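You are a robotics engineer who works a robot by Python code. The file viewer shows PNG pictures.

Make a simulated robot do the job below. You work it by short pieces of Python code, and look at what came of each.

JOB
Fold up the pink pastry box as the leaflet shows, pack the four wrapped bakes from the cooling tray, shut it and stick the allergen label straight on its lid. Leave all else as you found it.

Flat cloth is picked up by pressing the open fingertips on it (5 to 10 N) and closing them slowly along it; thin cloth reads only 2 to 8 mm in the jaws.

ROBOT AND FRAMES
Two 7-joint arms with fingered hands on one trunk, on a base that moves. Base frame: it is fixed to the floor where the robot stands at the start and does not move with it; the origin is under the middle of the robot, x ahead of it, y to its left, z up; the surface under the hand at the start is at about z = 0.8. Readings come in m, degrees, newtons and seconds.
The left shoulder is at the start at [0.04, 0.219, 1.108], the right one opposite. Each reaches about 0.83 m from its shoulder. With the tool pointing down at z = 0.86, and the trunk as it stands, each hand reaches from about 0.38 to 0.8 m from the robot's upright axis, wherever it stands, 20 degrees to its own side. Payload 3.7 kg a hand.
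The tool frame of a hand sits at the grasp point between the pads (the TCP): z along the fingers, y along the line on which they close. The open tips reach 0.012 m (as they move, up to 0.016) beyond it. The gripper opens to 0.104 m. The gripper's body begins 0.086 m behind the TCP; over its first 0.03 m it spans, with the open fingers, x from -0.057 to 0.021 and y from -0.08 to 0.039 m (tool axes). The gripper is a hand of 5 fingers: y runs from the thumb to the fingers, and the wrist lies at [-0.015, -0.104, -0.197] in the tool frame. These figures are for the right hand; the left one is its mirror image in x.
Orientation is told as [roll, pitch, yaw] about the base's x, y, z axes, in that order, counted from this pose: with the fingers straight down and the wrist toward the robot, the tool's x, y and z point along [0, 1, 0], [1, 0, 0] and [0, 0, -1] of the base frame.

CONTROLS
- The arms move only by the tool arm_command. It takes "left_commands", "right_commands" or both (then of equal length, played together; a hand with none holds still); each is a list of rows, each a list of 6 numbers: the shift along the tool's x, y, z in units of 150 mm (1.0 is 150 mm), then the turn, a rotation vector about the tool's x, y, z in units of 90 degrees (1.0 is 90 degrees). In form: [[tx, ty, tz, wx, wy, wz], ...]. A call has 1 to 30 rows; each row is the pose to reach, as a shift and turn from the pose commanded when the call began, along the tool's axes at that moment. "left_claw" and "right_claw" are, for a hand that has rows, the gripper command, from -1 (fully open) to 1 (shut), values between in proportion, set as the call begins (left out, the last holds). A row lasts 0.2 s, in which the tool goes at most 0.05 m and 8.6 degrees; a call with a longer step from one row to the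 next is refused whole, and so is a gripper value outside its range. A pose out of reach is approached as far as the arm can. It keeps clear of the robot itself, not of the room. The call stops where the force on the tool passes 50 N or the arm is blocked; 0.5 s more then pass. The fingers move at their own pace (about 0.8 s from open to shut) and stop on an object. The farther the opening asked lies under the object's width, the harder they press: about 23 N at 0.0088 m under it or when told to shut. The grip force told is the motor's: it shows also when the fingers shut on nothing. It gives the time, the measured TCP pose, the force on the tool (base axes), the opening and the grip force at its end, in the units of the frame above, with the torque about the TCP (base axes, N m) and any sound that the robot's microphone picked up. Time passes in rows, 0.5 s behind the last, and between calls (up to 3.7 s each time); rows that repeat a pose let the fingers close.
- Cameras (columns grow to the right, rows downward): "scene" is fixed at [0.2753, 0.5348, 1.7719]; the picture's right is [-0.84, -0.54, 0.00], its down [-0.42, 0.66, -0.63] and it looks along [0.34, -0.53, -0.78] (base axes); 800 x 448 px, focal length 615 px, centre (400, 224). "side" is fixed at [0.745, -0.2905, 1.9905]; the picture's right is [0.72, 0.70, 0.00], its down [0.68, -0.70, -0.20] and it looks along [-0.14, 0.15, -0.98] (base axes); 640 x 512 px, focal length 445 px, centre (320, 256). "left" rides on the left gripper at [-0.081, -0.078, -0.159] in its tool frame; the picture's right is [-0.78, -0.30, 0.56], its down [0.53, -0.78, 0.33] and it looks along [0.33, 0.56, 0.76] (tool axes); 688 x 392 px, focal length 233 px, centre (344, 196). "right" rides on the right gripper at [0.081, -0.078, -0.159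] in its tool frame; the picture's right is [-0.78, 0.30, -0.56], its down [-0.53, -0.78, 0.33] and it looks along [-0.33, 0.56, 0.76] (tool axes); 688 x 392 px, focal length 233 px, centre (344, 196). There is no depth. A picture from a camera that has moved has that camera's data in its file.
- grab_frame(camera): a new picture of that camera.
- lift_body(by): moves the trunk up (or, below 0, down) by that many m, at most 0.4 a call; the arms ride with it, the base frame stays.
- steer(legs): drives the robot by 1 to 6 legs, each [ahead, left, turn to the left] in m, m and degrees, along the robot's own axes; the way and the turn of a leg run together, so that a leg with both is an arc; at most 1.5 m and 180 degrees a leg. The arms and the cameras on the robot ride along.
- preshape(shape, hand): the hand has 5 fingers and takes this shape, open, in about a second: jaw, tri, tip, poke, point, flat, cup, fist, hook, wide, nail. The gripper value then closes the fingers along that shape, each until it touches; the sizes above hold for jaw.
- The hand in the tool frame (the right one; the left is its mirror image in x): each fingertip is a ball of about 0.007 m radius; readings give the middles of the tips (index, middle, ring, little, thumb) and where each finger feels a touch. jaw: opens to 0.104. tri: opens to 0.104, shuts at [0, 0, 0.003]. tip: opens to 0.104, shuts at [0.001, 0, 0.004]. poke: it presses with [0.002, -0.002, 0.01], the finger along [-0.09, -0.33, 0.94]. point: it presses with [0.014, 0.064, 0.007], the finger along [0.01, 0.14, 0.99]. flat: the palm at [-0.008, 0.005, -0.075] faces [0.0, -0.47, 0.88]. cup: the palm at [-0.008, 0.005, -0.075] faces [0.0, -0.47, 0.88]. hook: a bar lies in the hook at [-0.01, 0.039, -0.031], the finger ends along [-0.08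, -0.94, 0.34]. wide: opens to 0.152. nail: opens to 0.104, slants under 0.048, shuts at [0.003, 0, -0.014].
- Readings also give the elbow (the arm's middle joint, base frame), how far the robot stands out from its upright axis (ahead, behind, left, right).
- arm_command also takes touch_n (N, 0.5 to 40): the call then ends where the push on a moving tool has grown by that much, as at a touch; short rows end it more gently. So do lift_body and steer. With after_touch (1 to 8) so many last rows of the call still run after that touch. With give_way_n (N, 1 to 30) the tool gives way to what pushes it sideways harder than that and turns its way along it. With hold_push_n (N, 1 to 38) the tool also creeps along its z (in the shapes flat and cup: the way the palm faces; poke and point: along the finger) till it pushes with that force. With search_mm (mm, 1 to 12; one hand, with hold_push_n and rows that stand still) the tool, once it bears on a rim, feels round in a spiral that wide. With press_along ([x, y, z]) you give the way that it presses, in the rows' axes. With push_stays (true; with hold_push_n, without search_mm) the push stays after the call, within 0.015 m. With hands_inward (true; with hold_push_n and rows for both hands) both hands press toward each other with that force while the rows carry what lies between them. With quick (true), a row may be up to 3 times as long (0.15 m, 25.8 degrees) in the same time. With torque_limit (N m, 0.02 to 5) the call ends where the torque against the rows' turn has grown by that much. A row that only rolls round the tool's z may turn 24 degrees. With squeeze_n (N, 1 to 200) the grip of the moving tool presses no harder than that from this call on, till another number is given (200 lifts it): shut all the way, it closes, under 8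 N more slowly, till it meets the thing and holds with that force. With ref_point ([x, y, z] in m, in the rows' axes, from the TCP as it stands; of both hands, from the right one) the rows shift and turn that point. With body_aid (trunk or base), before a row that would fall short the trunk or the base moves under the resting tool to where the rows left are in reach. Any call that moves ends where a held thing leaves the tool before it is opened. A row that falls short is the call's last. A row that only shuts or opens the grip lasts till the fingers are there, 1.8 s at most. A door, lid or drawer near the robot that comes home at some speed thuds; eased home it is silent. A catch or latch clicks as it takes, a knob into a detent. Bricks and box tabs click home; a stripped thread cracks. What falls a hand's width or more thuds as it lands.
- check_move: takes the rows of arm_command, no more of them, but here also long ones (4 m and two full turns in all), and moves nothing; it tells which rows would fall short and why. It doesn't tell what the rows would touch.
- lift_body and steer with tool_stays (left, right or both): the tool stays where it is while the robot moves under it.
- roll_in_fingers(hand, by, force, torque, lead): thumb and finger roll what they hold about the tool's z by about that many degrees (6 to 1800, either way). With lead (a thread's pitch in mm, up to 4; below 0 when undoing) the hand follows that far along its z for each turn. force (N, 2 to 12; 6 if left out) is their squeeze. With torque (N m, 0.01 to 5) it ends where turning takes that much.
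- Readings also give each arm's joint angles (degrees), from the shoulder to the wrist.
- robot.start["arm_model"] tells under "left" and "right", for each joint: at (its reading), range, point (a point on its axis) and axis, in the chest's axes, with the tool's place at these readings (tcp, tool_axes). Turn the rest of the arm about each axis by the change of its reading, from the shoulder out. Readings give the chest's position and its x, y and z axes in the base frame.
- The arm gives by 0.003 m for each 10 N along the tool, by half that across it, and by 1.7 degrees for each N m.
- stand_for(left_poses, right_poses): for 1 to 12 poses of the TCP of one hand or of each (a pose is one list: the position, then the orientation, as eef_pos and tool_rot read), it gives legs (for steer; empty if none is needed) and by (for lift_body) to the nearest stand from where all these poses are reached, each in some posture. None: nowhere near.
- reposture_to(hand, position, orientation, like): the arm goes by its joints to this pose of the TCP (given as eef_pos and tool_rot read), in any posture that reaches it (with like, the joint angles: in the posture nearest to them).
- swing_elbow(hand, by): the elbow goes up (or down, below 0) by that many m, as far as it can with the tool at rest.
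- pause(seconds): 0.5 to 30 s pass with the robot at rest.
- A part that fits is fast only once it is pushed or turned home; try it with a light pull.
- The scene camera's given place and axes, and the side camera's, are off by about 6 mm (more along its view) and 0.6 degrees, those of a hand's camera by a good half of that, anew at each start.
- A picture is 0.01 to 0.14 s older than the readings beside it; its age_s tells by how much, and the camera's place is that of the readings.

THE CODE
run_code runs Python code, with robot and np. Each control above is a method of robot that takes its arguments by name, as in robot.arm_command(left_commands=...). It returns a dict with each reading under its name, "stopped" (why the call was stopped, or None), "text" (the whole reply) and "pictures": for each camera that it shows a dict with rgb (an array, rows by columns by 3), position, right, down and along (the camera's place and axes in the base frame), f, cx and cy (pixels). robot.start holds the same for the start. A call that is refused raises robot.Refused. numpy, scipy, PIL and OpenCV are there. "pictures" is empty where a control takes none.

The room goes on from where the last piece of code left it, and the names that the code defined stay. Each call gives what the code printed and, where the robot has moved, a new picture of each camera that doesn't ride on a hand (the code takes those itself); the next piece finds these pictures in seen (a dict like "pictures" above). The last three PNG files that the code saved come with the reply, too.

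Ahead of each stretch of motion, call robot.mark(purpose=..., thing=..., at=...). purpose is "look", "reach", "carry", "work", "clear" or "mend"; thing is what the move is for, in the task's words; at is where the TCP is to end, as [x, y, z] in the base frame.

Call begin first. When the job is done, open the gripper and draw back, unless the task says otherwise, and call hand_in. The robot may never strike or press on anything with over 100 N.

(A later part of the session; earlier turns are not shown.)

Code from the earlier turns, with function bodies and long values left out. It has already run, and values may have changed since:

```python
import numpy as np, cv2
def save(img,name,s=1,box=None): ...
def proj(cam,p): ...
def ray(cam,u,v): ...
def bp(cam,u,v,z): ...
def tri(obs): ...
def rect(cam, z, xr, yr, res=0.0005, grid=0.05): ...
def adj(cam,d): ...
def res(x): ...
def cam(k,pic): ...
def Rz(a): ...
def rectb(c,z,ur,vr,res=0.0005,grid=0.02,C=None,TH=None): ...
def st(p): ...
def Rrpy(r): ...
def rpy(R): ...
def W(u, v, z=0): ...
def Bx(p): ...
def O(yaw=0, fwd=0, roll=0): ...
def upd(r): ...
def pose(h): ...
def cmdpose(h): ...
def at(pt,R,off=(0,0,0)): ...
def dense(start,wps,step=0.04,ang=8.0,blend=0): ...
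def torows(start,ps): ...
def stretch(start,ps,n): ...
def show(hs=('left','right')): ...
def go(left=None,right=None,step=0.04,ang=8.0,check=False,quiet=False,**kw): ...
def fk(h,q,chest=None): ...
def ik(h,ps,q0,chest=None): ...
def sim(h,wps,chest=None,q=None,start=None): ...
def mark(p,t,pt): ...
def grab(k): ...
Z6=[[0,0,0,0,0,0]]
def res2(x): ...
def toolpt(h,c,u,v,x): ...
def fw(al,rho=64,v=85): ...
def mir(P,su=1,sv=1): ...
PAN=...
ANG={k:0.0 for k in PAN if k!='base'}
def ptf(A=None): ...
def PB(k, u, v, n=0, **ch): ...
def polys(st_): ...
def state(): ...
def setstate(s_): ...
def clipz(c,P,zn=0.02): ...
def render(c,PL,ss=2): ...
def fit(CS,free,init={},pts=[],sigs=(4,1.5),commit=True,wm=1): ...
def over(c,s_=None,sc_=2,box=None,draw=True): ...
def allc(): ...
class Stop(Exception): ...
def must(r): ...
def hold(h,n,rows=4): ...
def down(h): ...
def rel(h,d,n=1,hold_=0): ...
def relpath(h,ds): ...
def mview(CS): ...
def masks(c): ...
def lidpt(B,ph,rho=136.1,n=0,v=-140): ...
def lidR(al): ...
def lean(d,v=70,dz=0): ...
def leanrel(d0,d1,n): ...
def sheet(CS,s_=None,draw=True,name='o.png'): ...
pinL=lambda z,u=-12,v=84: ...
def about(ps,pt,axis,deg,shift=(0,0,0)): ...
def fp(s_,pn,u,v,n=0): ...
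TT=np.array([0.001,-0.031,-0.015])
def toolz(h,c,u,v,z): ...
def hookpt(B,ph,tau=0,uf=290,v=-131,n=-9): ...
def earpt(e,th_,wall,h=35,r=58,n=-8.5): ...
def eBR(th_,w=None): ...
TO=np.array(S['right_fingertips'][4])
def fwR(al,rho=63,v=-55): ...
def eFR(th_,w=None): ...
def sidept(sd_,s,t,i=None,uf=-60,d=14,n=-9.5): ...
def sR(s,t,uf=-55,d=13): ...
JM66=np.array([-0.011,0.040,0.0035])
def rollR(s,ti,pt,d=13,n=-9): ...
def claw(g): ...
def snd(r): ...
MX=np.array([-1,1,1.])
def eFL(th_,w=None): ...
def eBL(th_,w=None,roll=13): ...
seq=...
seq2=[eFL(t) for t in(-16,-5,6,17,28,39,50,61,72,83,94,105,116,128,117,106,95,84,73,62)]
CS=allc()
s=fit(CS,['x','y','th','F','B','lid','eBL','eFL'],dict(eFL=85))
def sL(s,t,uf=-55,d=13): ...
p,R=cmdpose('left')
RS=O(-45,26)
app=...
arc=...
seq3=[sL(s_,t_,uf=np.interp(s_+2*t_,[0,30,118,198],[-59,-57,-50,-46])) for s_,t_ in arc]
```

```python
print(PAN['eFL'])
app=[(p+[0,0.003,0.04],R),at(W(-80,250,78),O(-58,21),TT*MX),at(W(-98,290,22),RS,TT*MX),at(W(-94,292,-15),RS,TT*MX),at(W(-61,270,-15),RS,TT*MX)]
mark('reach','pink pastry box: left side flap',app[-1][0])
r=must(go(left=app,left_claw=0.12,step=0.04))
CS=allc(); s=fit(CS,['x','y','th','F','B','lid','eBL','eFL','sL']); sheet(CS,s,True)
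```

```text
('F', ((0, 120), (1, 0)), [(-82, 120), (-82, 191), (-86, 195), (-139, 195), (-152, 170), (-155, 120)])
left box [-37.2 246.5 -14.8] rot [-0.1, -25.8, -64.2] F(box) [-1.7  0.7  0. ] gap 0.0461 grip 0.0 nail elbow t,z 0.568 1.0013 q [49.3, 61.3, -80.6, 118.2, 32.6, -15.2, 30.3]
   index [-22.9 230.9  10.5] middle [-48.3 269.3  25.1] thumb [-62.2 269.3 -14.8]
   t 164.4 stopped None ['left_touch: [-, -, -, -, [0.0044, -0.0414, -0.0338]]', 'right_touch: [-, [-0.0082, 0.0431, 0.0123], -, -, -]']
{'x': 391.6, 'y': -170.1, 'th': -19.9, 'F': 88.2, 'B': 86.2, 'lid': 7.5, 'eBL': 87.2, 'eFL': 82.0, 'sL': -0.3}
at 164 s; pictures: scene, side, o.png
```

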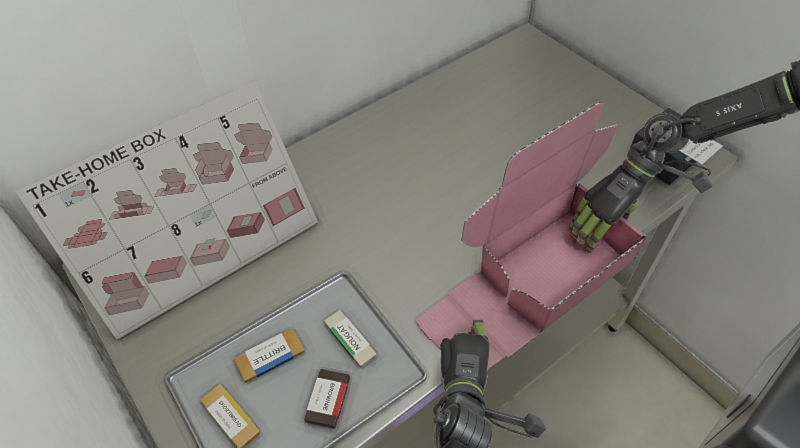

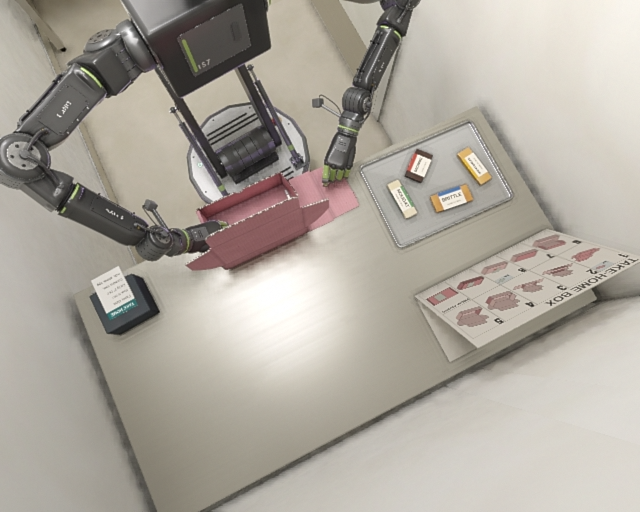

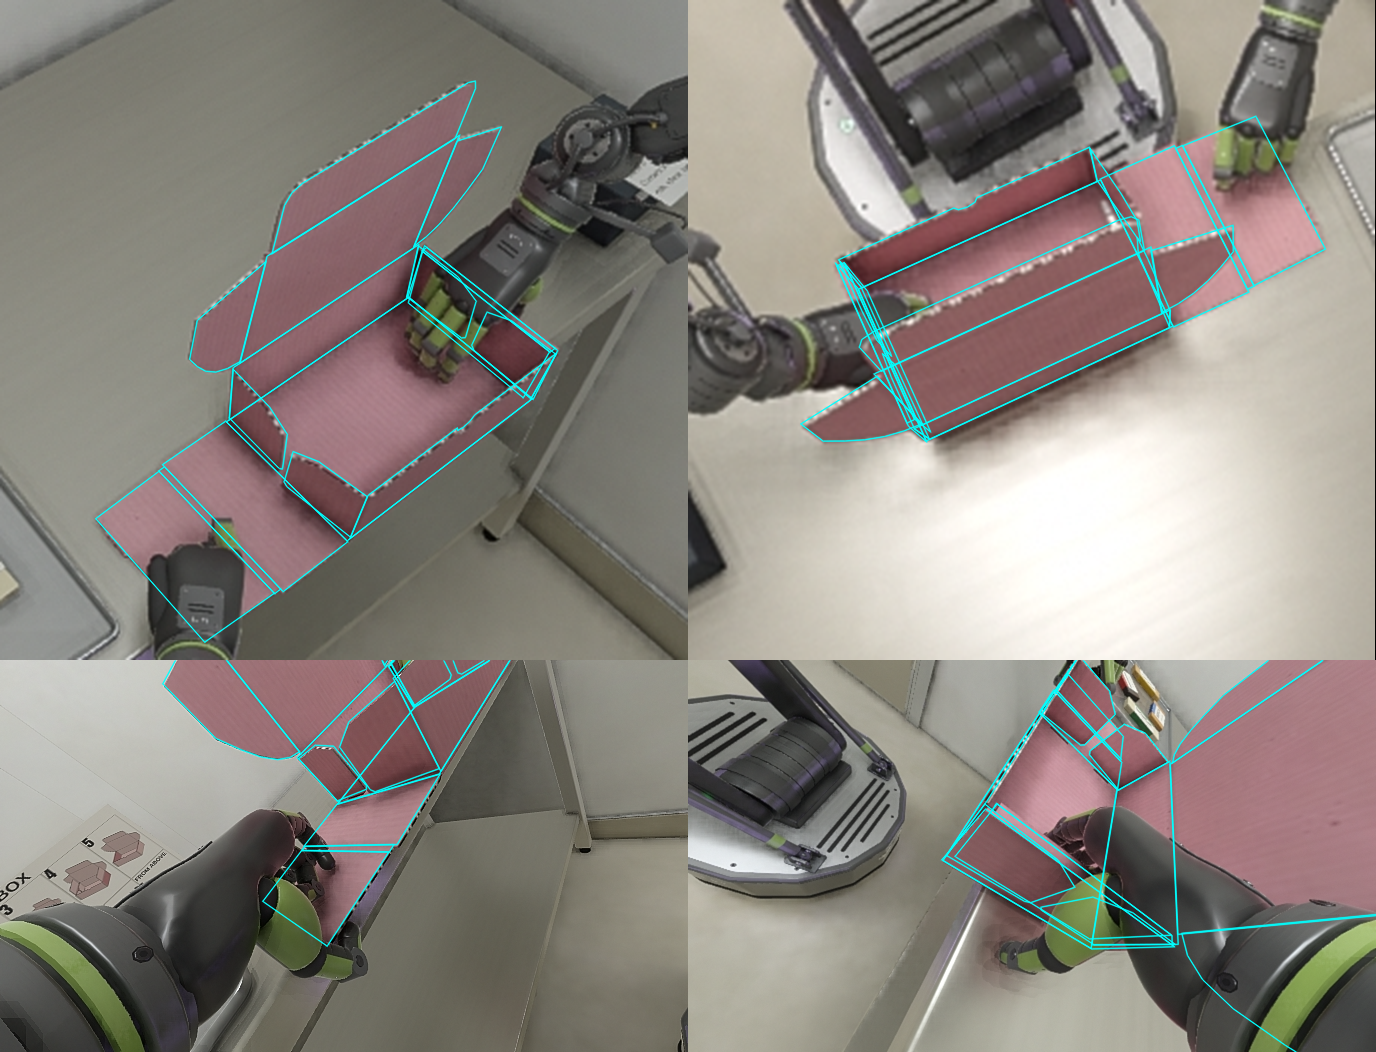

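```python
seq3=[sL(s_,t_,uf=np.interp(s_+2*t_,[0,6,30,118,198],[-61,-60,-57,-50,-46])) for s_,t_ in arc]
mark('work','pink pastry box: left side wall',seq3[-1][0])
r=must(go(left=seq3[:11],step=0.022)); show(['right'])
CS=allc(); s=fit(CS,['x','y','th','sL','tL','iL'],dict(sL=86,tL=15,iL=15,eBL=88,eFL=88)); sheet(CS,s,True)
```

```text
left box [-38.3  71.8 138.7] rot [0.2, -15.9, -91.6] F(box) [0.4 0.7 1. ] gap 0.0462 grip 0.0 nail elbow t,z 0.46 1.1746 q [105.4, 29.8, -109.0, 110.9, 100.2, -22.1, -1.8]
   index [-31.4  47.6 160. ] middle [-35.9  90.3 182.2] thumb [-50.1 102.9 144.5]
   t 168.9 stopped None ['left_touch: [-, -, -, -, [-0.0071, -0.0254, -0.0083]]', 'right_touch: [[0.0098, 0.0473, 0.0126], [-0.009, 0.0439, 0.012], -, -, -]']
right box [  -6.9 -116.4   12.4] rot [-0.7, 0.0, 70.5] F(box) [-0.3 -3.7 24. ] gap 0.0738 grip 0.1 jaw elbow t,z -0.376 1.1923 q [-58.4, 126.7, 26.0, 101.2, -24.6, 36.8, 90.1]
   index [-14.  -72.6   8. ] middle [  4.2 -72.6   8.2] thumb [  -6.3 -160.1    9.6]
   t 168.9 stopped None ['left_touch: [-, -, -, -, [-0.0071, -0.0254, -0.0083]]', 'right_touch: [[0.0098, 0.0473, 0.0126], [-0.009, 0.0439, 0.012], -, -, -]']
{'x': 393.6, 'y': -171.1, 'th': -20.7, 'sL': 90.1, 'tL': 9.8, 'iL': 17.7}
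at 169 s; pictures: scene, side, o.png
```

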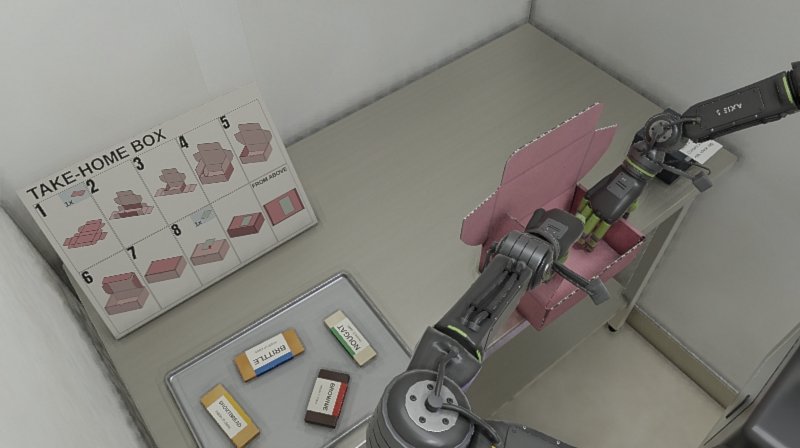

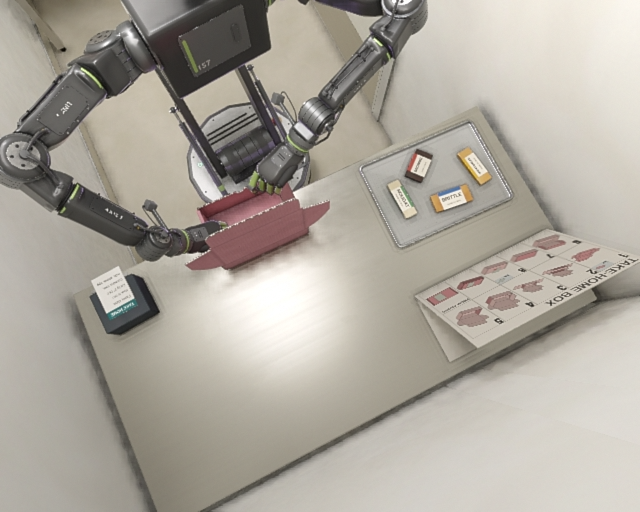

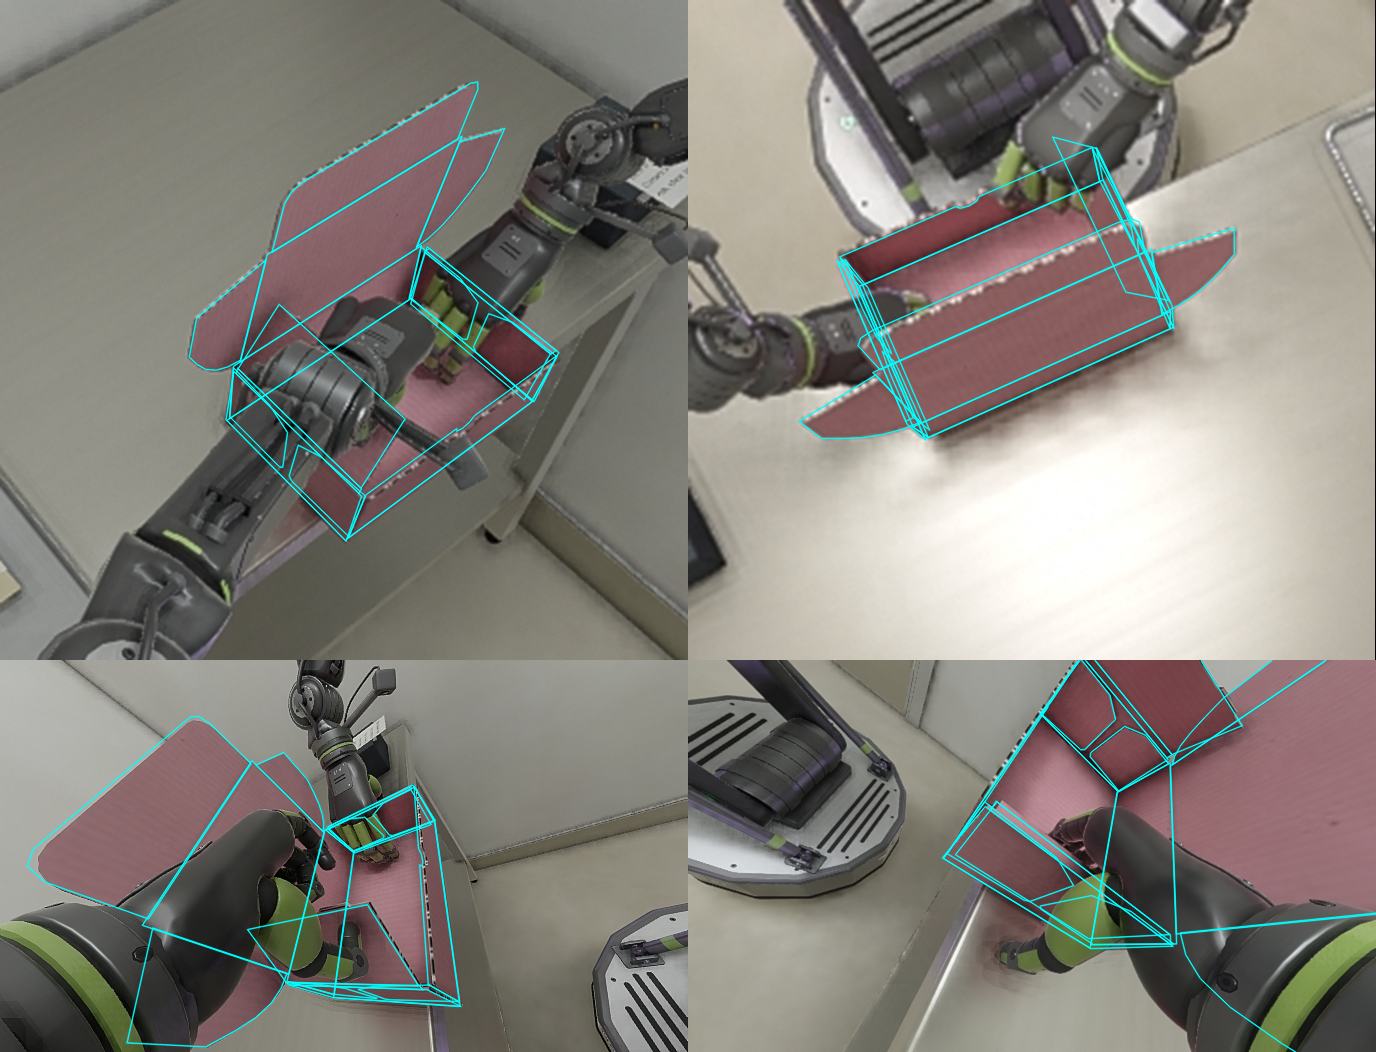

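```python
ANG.update(tL=14,iL=14)
fw=[(90,21),(90,28),(90,35),(90,42),(90,48),(90,54)]
bk=[(90,47),(88,41),(82,37),(75,33),(68,29),(62,25),(56,21)]
f_=lambda s_,t_: sL(s_,t_,uf=np.interp(s_+2*t_,[0,6,30,118,198],[-61,-60,-57,-50,-46]))
r=must(go(left=[f_(*x) for x in fw],step=0.022))
CS=allc(); s=fit(CS,['x','y','th','sL','tL','iL'],dict(sL=90,tL=54,iL=54),commit=False); sheet(CS,s,True,'a.png')
mark('clear','pink pastry box: left side wall',f_(56,21)[0])
r=must(go(left=[f_(*x) for x in bk],step=0.022))
CS=allc(); s=fit(CS,['x','y','th','sL','tL','iL'],dict(sL=48,tL=33,iL=31)); sheet(CS,s,True)
```

```text
left box [-37.8  27.1  50.1] rot [0.0, 11.8, -96.7] F(box) [ 0.2 -0.7  1.1] gap 0.0456 grip 0.1 nail elbow t,z 0.324 1.1694 q [102.7, 3.6, -112.9, 88.8, 106.5, -43.7, -5.0]
   index [-31.   -4.3  57.3] middle [-28.5  23.9  96.4] thumb [-45.7  52.7  70.7]
   t 170.7 stopped None ['left_touch: [-, -, -, -, [0.0018, -0.0255, -0.0064]]', 'right_touch: [[0.0085, 0.0459, 0.0109], [-0.0081, 0.0434, 0.011], -, -, -]']
{'x': 392.7, 'y': -169.4, 'th': -20.6, 'sL': 88.1, 'tL': 67.4, 'iL': 54.0}
left box [-39.2 139.6 131.9] rot [0.0, -18.8, -91.6] F(box) [ 0.5  1.  -0.3] gap 0.0466 grip 0.0 nail elbow t,z 0.515 1.1336 q [96.6, 43.7, -102.5, 112.9, 109.5, -26.6, -21.9]
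   index [-32.3 116.6 154.4] middle [-37.6 160.2 174.5] thumb [-51.5 170.8 136. ]
   t 174.3 stopped None ['right_touch: [-, [-0.0082, 0.0426, 0.0118], -, -, -]']
{'x': 393.2, 'y': -169.5, 'th': -20.8, 'sL': 50.9, 'tL': 50.4, 'iL': 8.7}
at 174 s; pictures: scene, side, a.png, o.png
```

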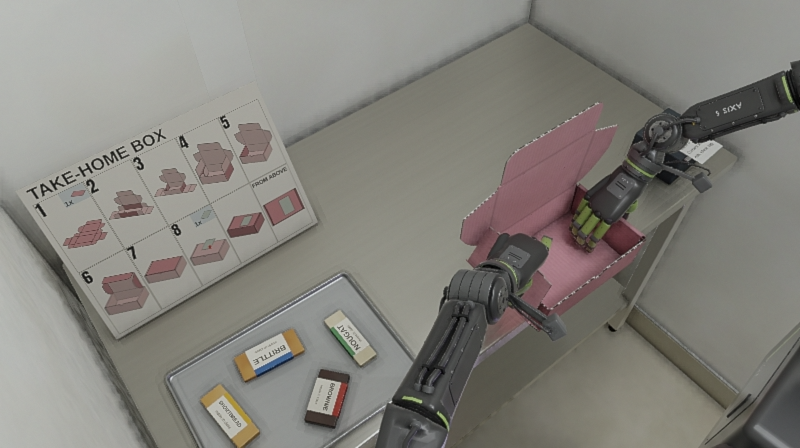

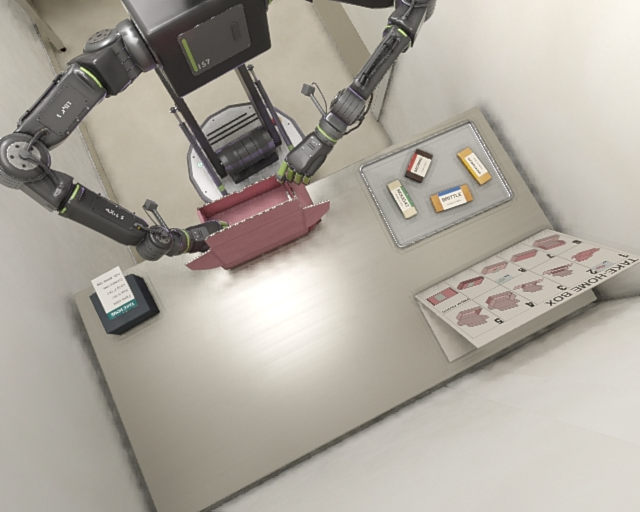

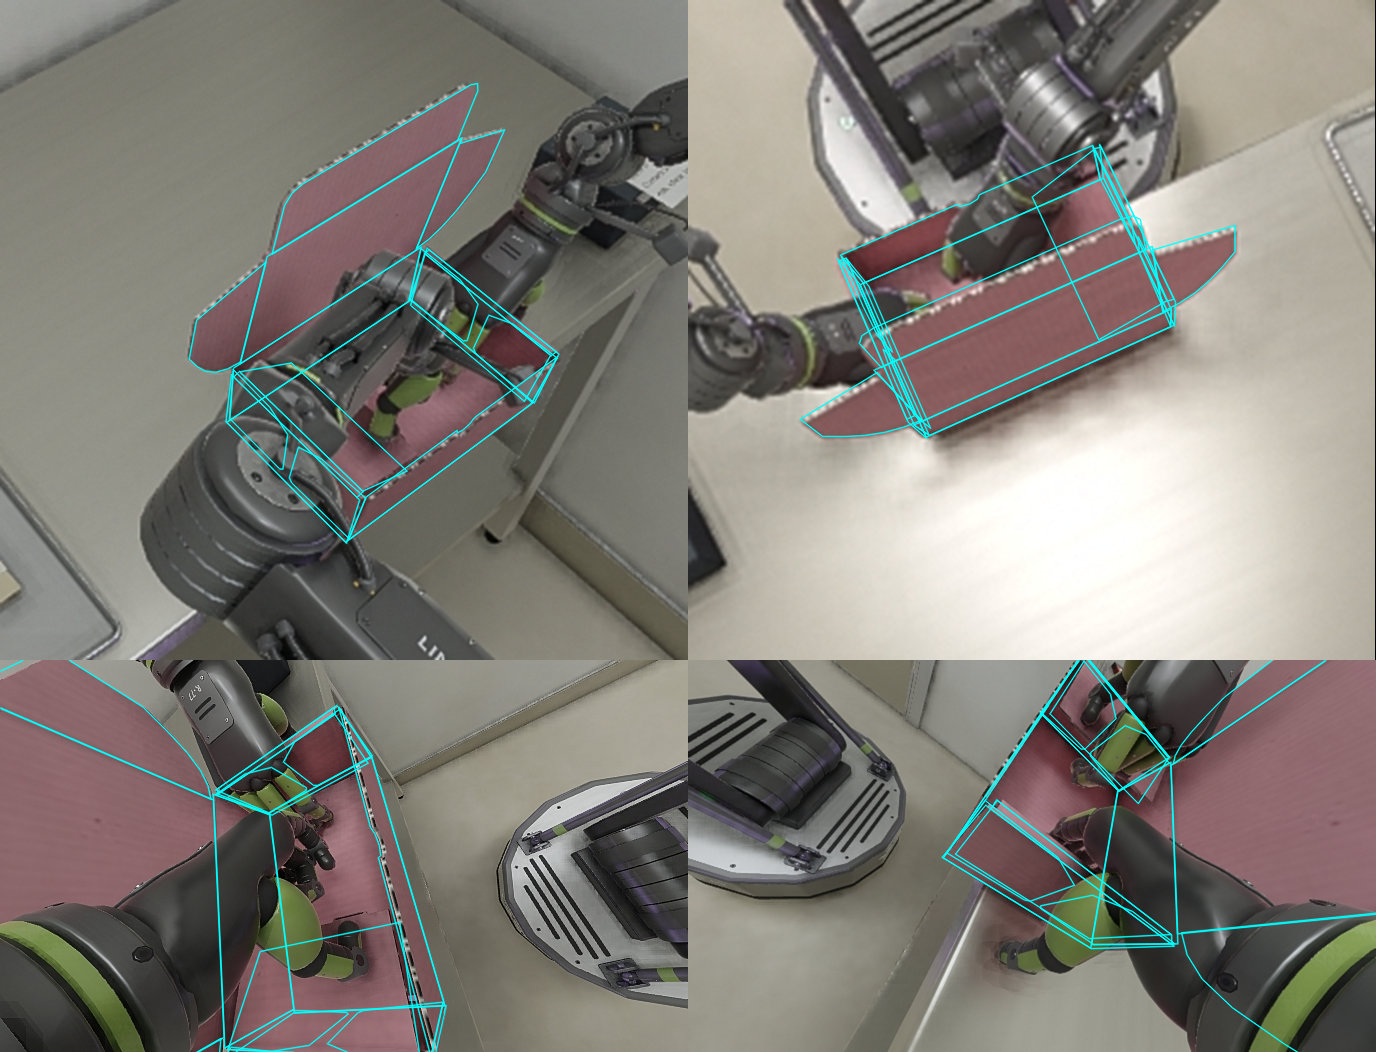

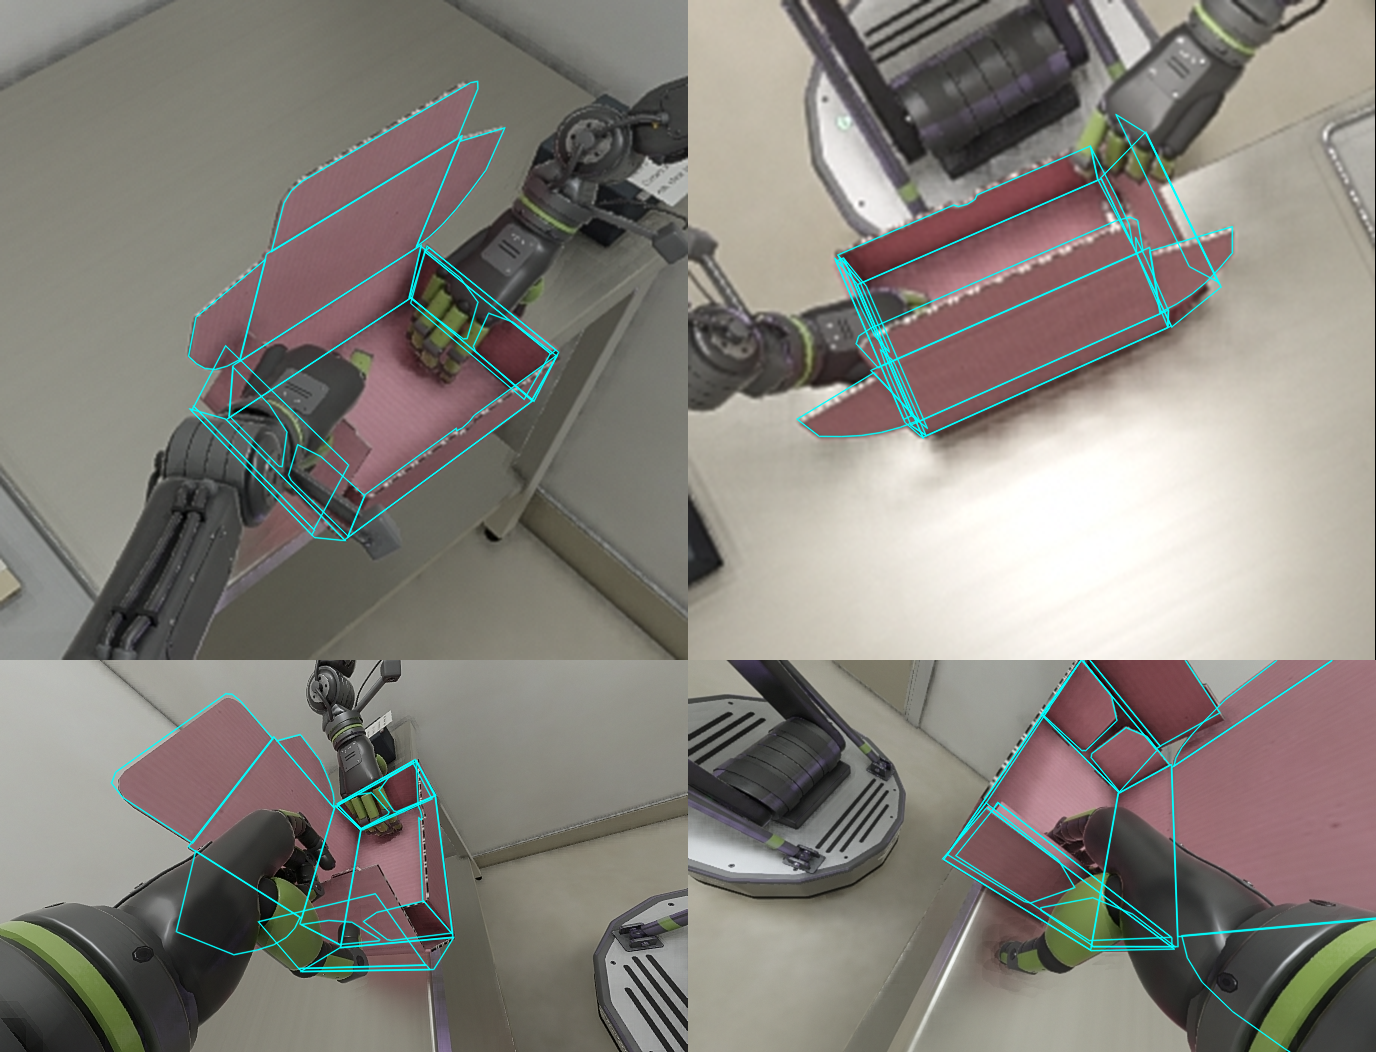

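```python
c1=proj(CS['scene'],W(60,0,60)); x0=int(np.clip(c1[0]-172,0,800-344)); y0=int(np.clip(c1[1]-165,0,448-330))
s=fit(CS,['sL','tL','iL'],dict(sL=50,tL=36,iL=36),pts=[('left','iL',-73.5,284,383.5,206),('scene','iL',-73.5,284,x0+368/2,y0+452/2)],wm=0.3)
sheet(CS,s,True)
print('tip',Bx(fp(s,'iL',-73.5,284)),'hinge',Bx(fp(s,'iL',-73.5,208)))
def rollL(s_,ti,pt,d=13,n=-9,uf=-4): return at(sidept('L',s_,ti/2,uf=uf,d=d,n=n),O(-90,pt),JM66*MX)
```

```text
{'sL': 56.1, 'tL': 69.9, 'iL': 0.6}
pt res [-0.5  1.2  1.6 -0.4]
tip [-73.5        117.32986666 130.97187136] hinge [-73.5        162.65330445  69.96542919]
at 174 s; pictures: o.png
```

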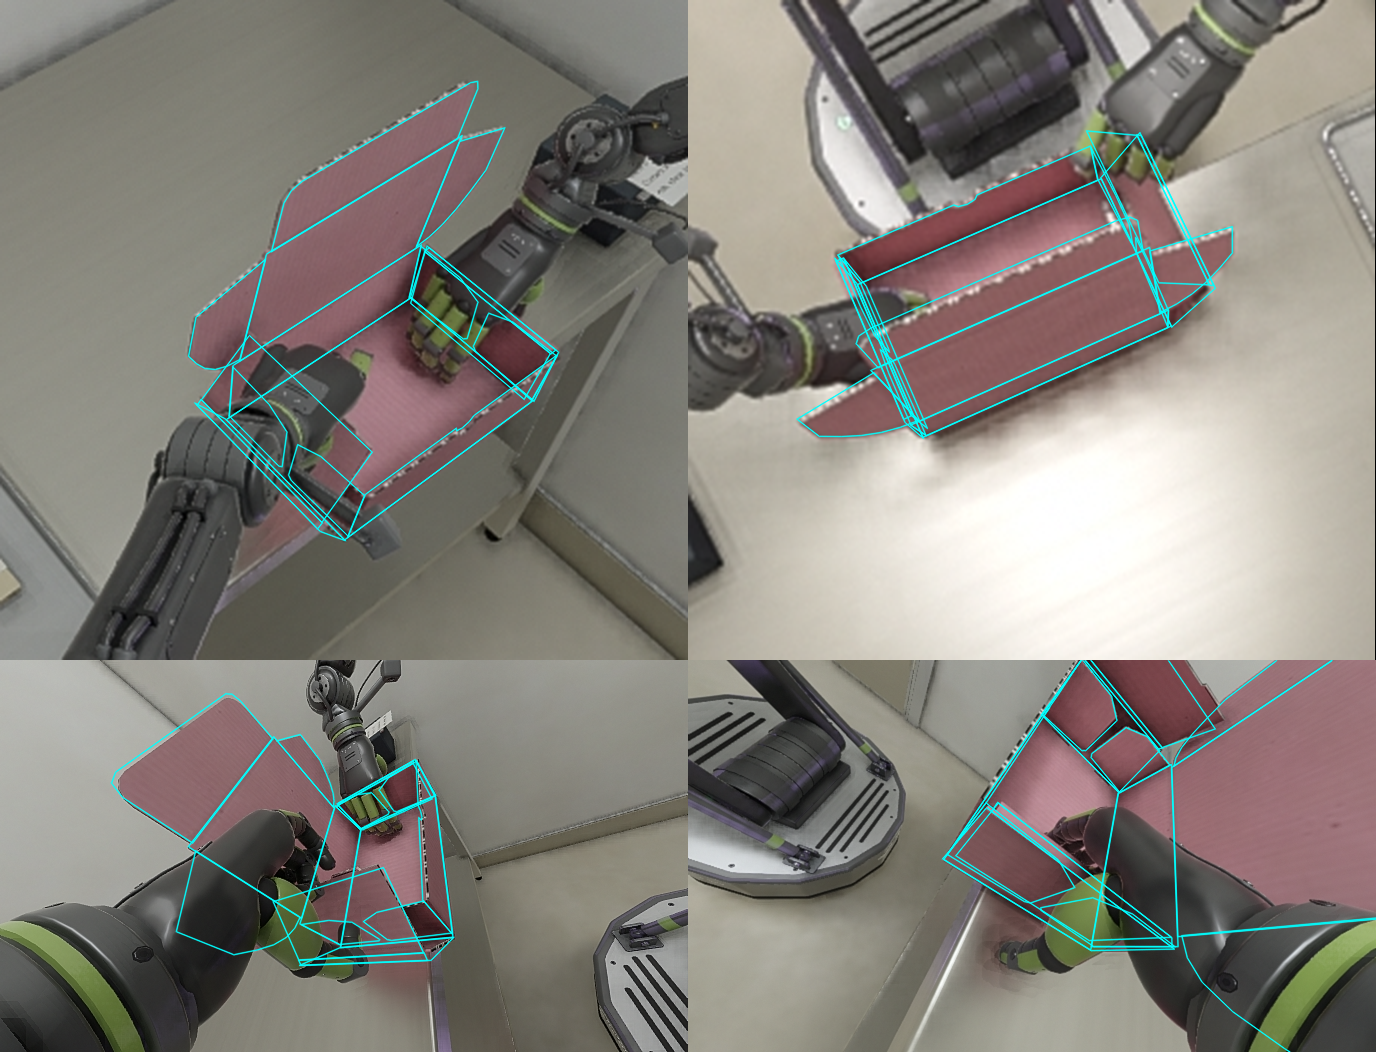

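```python
ANG.update(sL=51,tL=39,iL=38)
p,R=cmdpose('left')
out=at(W(-8,168,152),O(-90,14),JM66*MX)
roll=[rollL(s_,ti,pt) for s_,ti,pt in((48,72,14),(57,78,14),(67,82,14),(77,86,13),(86,92,13),(90,106,12))]
dn=[(W(-15,107.5,46),O(-90,5)),(W(-13,119,32),O(-90,1)),(W(-11,123,14.5),O(-90,0))]
for w in [out]+roll+dn: print(np.round(Bx(w[0])),end=' ')
print(); sim('left',[out]+roll+dn); go(left=[out]+roll+dn,check=True)
mark('reach','pink pastry box: left inner flap',roll[0][0])
r=must(go(left=[(p+[0,0,0.012],R),out],step=0.04))
r=must(upd(robot.preshape(shape='jaw',hand='left')))
mark('work','pink pastry box: left inner flap',dn[-1][0])
pre=at(W(-5,150,135),O(-90,14),JM66*MX)
r=must(go(left=[pre]+roll,left_claw=-0.27,step=0.016))
CS=allc(); s=fit(CS,['x','y','th','sL','tL','iL'],dict(sL=88,tL=54,iL=54),commit=False); sheet(CS,s,True)
```

```text
[-19. 208. 146.] [-15. 192. 117.] [-15. 166. 117.] [-15. 142. 112.] [-15. 120. 103.] [-15. 101.  88.] [-15.  95.  68.] [-15. 108.  46.] [-13. 119.  32.] [-11. 123.  14.] 
left [ 90.  43. -89.  93. 132. -59. -59.] err 0.0 elbow [0.37 0.42 1.11] t 0.52
left [ 87.  40. -90.  92. 130. -56. -60.] err 0.0 elbow [0.37 0.41 1.1 ] t 0.51
left [ 87.  37. -91.  92. 129. -53. -57.] err 0.0 elbow [0.38 0.39 1.1 ] t 0.50
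left [ 87.  34. -92.  92. 127. -51. -55.] err 0.0 elbow [0.38 0.37 1.1 ] t 0.48
left [ 88.  31. -93.  92. 125. -49. -52.] err 0.0 elbow [0.39 0.35 1.1 ] t 0.47
left [ 87.  28. -94.  91. 124. -46. -52.] err 0.0 elbow [0.39 0.34 1.09] t 0.45
left [ 85.  26. -96.  90. 123. -45. -52.] err 0.0 elbow [0.39 0.33 1.08] t 0.45
left [  88.   25. -100.   89.  118.  -46.  -48.] err 0.0 elbow [0.4  0.32 1.09] t 0.44
left [  89.   24. -103.   88.  117.  -47.  -47.] err 0.0 elbow [0.4  0.32 1.1 ] t 0.43
left [  87.   23. -104.   87.  116.  -46.  -47.] err 0.0 elbow [0.4  0.31 1.09] t 0.43
12 rows: every row is in reach
left fingertips at the last pose, as now bent (base frame): [[0.415, -0.079, 0.83], [0.436, -0.051, 0.863], [0.452, -0.054, 0.872], [0.464, -0.057, 0.878], [0.436, -0.022, 0.831]]
left box [-19.8 205.9 144.6] rot [0.0, -14.2, -110.5] F(box) [-0.2 -1.1  0. ] gap 0.0466 grip 0.1 nail elbow t,z 0.516 1.11 q [88.9, 43.7, -88.4, 94.1, 131.3, -58.6, -59.1]
   index [-20.7 180.1 165.1] middle [-11.6 221.4 188.6] thumb [-21.4 238.9 151.4]
   t 175.7 stopped None ['right_touch: [[0.0102, 0.0458, 0.0111], [-0.0078, 0.0431, 0.0115], -, -, -]']
left box [-13.6  93.2  67.7] rot [0.0, -12.2, -111.1] F(box) [ 0.6 -0.1  1. ] gap 0.0686 grip 0.0 jaw elbow t,z 0.447 1.0813 q [83.7, 26.9, -94.8, 89.8, 121.6, -45.2, -52.3]
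   index [-20.   52.8  72.9] middle [-1.3 52.3 72.6] thumb [-13.2 132.7  56.1]
   t 179.8 stopped None ['left_touch: [-, [0.0116, 0.04, 0.0119], -, -, -]', 'right_touch: [[0.0096, 0.0453, 0.0109], [-0.0079, 0.0445, 0.0124], -, -, -]']
{'x': 394.5, 'y': -169.5, 'th': -20.5, 'sL': 91.2, 'tL': 53.8, 'iL': 56.8}
at 180 s; pictures: scene, side, o.png
```

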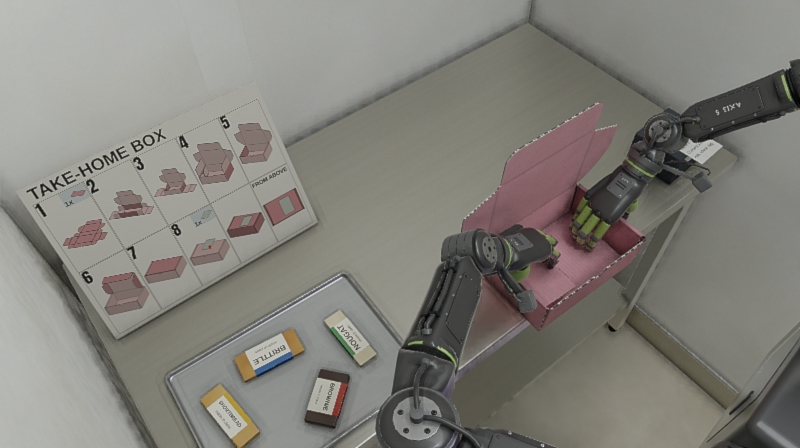

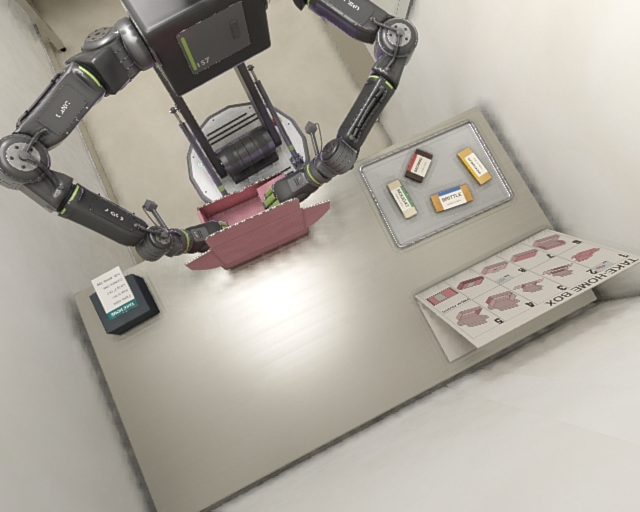

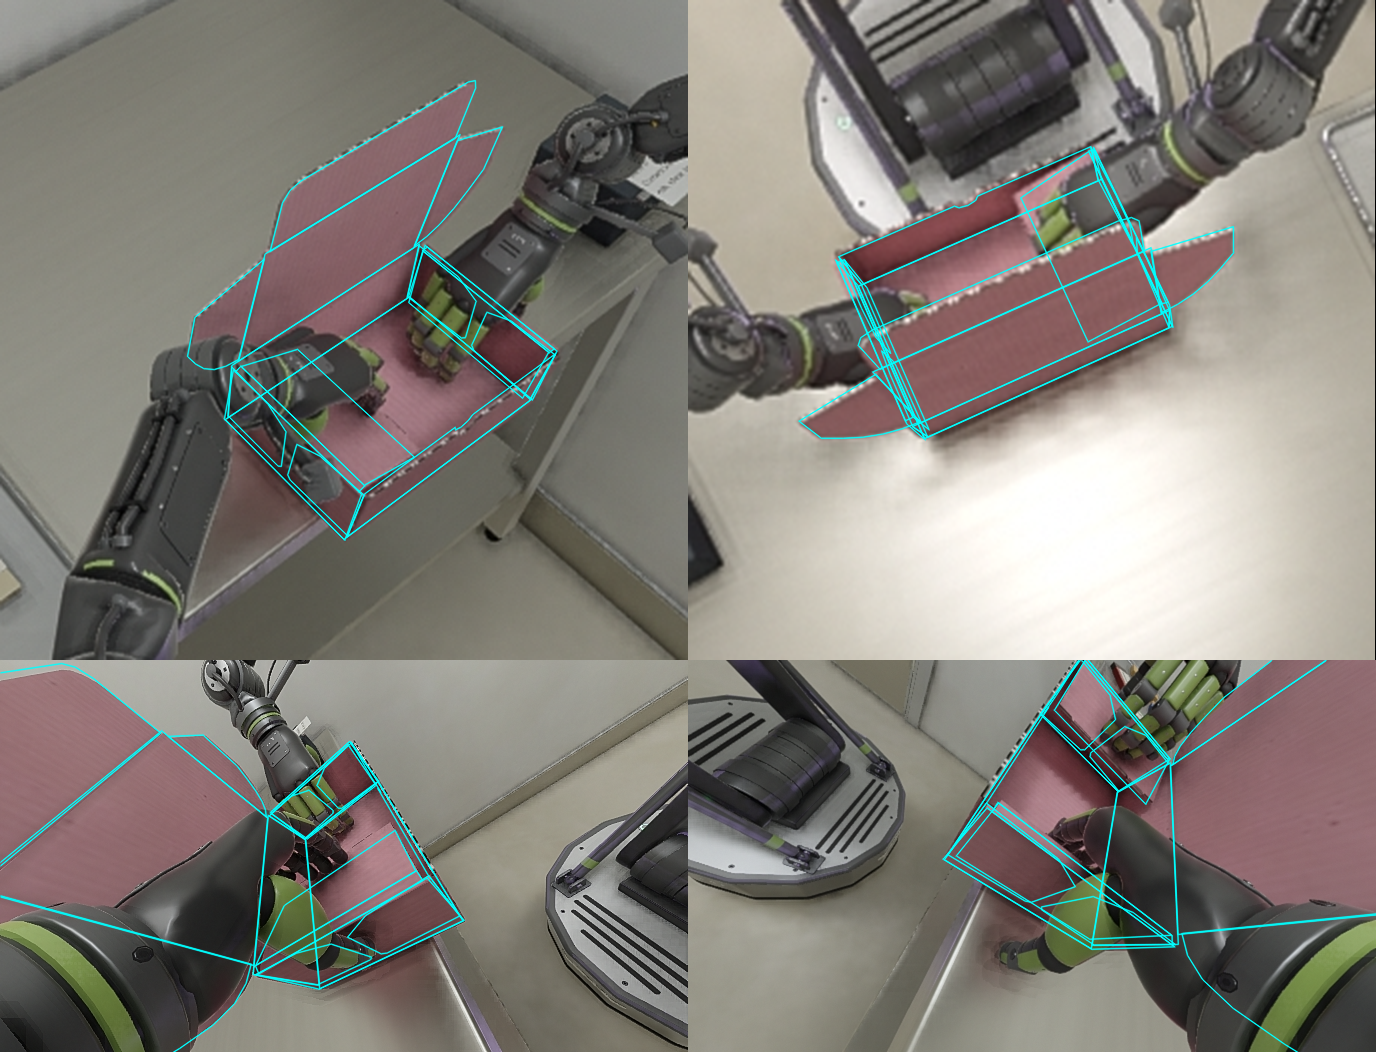

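```python
r=go(left=dn,left_claw=claw(56),step=0.011); print(snd(r))
CS=allc(); sheet(CS,None,False,'a.png')
if not r['stopped'] and np.linalg.norm(r['left_contact_force'])<15:
    r=upd(robot.arm_command(left_commands=Z6*7,left_claw=1)); print(snd(r)); show()
CS=allc(); sheet(CS,None,False)
```

```text
left box [-13.1 124.3  16.9] rot [-0.1, 0.4, -110.7] F(box) [-0.2 -2.2  2.1] gap 0.0558 grip 0.1 jaw elbow t,z 0.431 1.0926 q [86.7, 24.0, -103.7, 87.8, 114.5, -46.2, -46.9]
   index [-18.7  89.7  12.9] middle [-1.8 90.2 12.6] thumb [-13.1 160.3  13.6]
   t 181.6 stopped None ['left_touch: [[-0.0064, 0.0289, 0.0055], [0.0117, 0.0301, 0.0064], -, -, -]', 'right_touch: [[0.0105, 0.0461, 0.0127], [-0.0083, 0.0427, 0.0118], -, -, -]']
[]
[]
left box [-12.4 126.9  14.8] rot [-0.1, 0.5, -110.8] F(box) [-0.1  4.3 -0.4] gap 0.0245 grip 22.6 jaw elbow t,z 0.431 1.0926 q [86.6, 24.2, -103.8, 87.7, 114.3, -46.4, -47.1]
   index [-18.7  97.5  10.8] middle [-2.2 98.5 11.1] thumb [-12.2 130.2  12.9]
right box [  -4.9 -115.4   13.4] rot [-0.9, -0.1, 70.6] F(box) [-1.3 -2.3 24.5] gap 0.0733 grip 0.1 jaw elbow t,z -0.372 1.196 q [-60.4, 126.7, 26.8, 100.6, -24.4, 36.1, 89.0]
   index [-11.8 -72.8   8.3] middle [  4.4 -71.3  10. ] thumb [  -3.6 -159.1   10.5]
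   t 185.8 stopped None ['left_touch: [[-0.0059, 0.0251, 0.0054], [0.0117, 0.0245, 0.0034], [0.028, 0.0241, 0.0013], -, [-0.0001, 0.001, 0.0014]]', 'right_touch: [[0.0098, 0.0461, 0.0125], [-0.0083, 0.0435, 0.0119], -, -, -]']
at 186 s; pictures: scene, side, a.png, o.png
```

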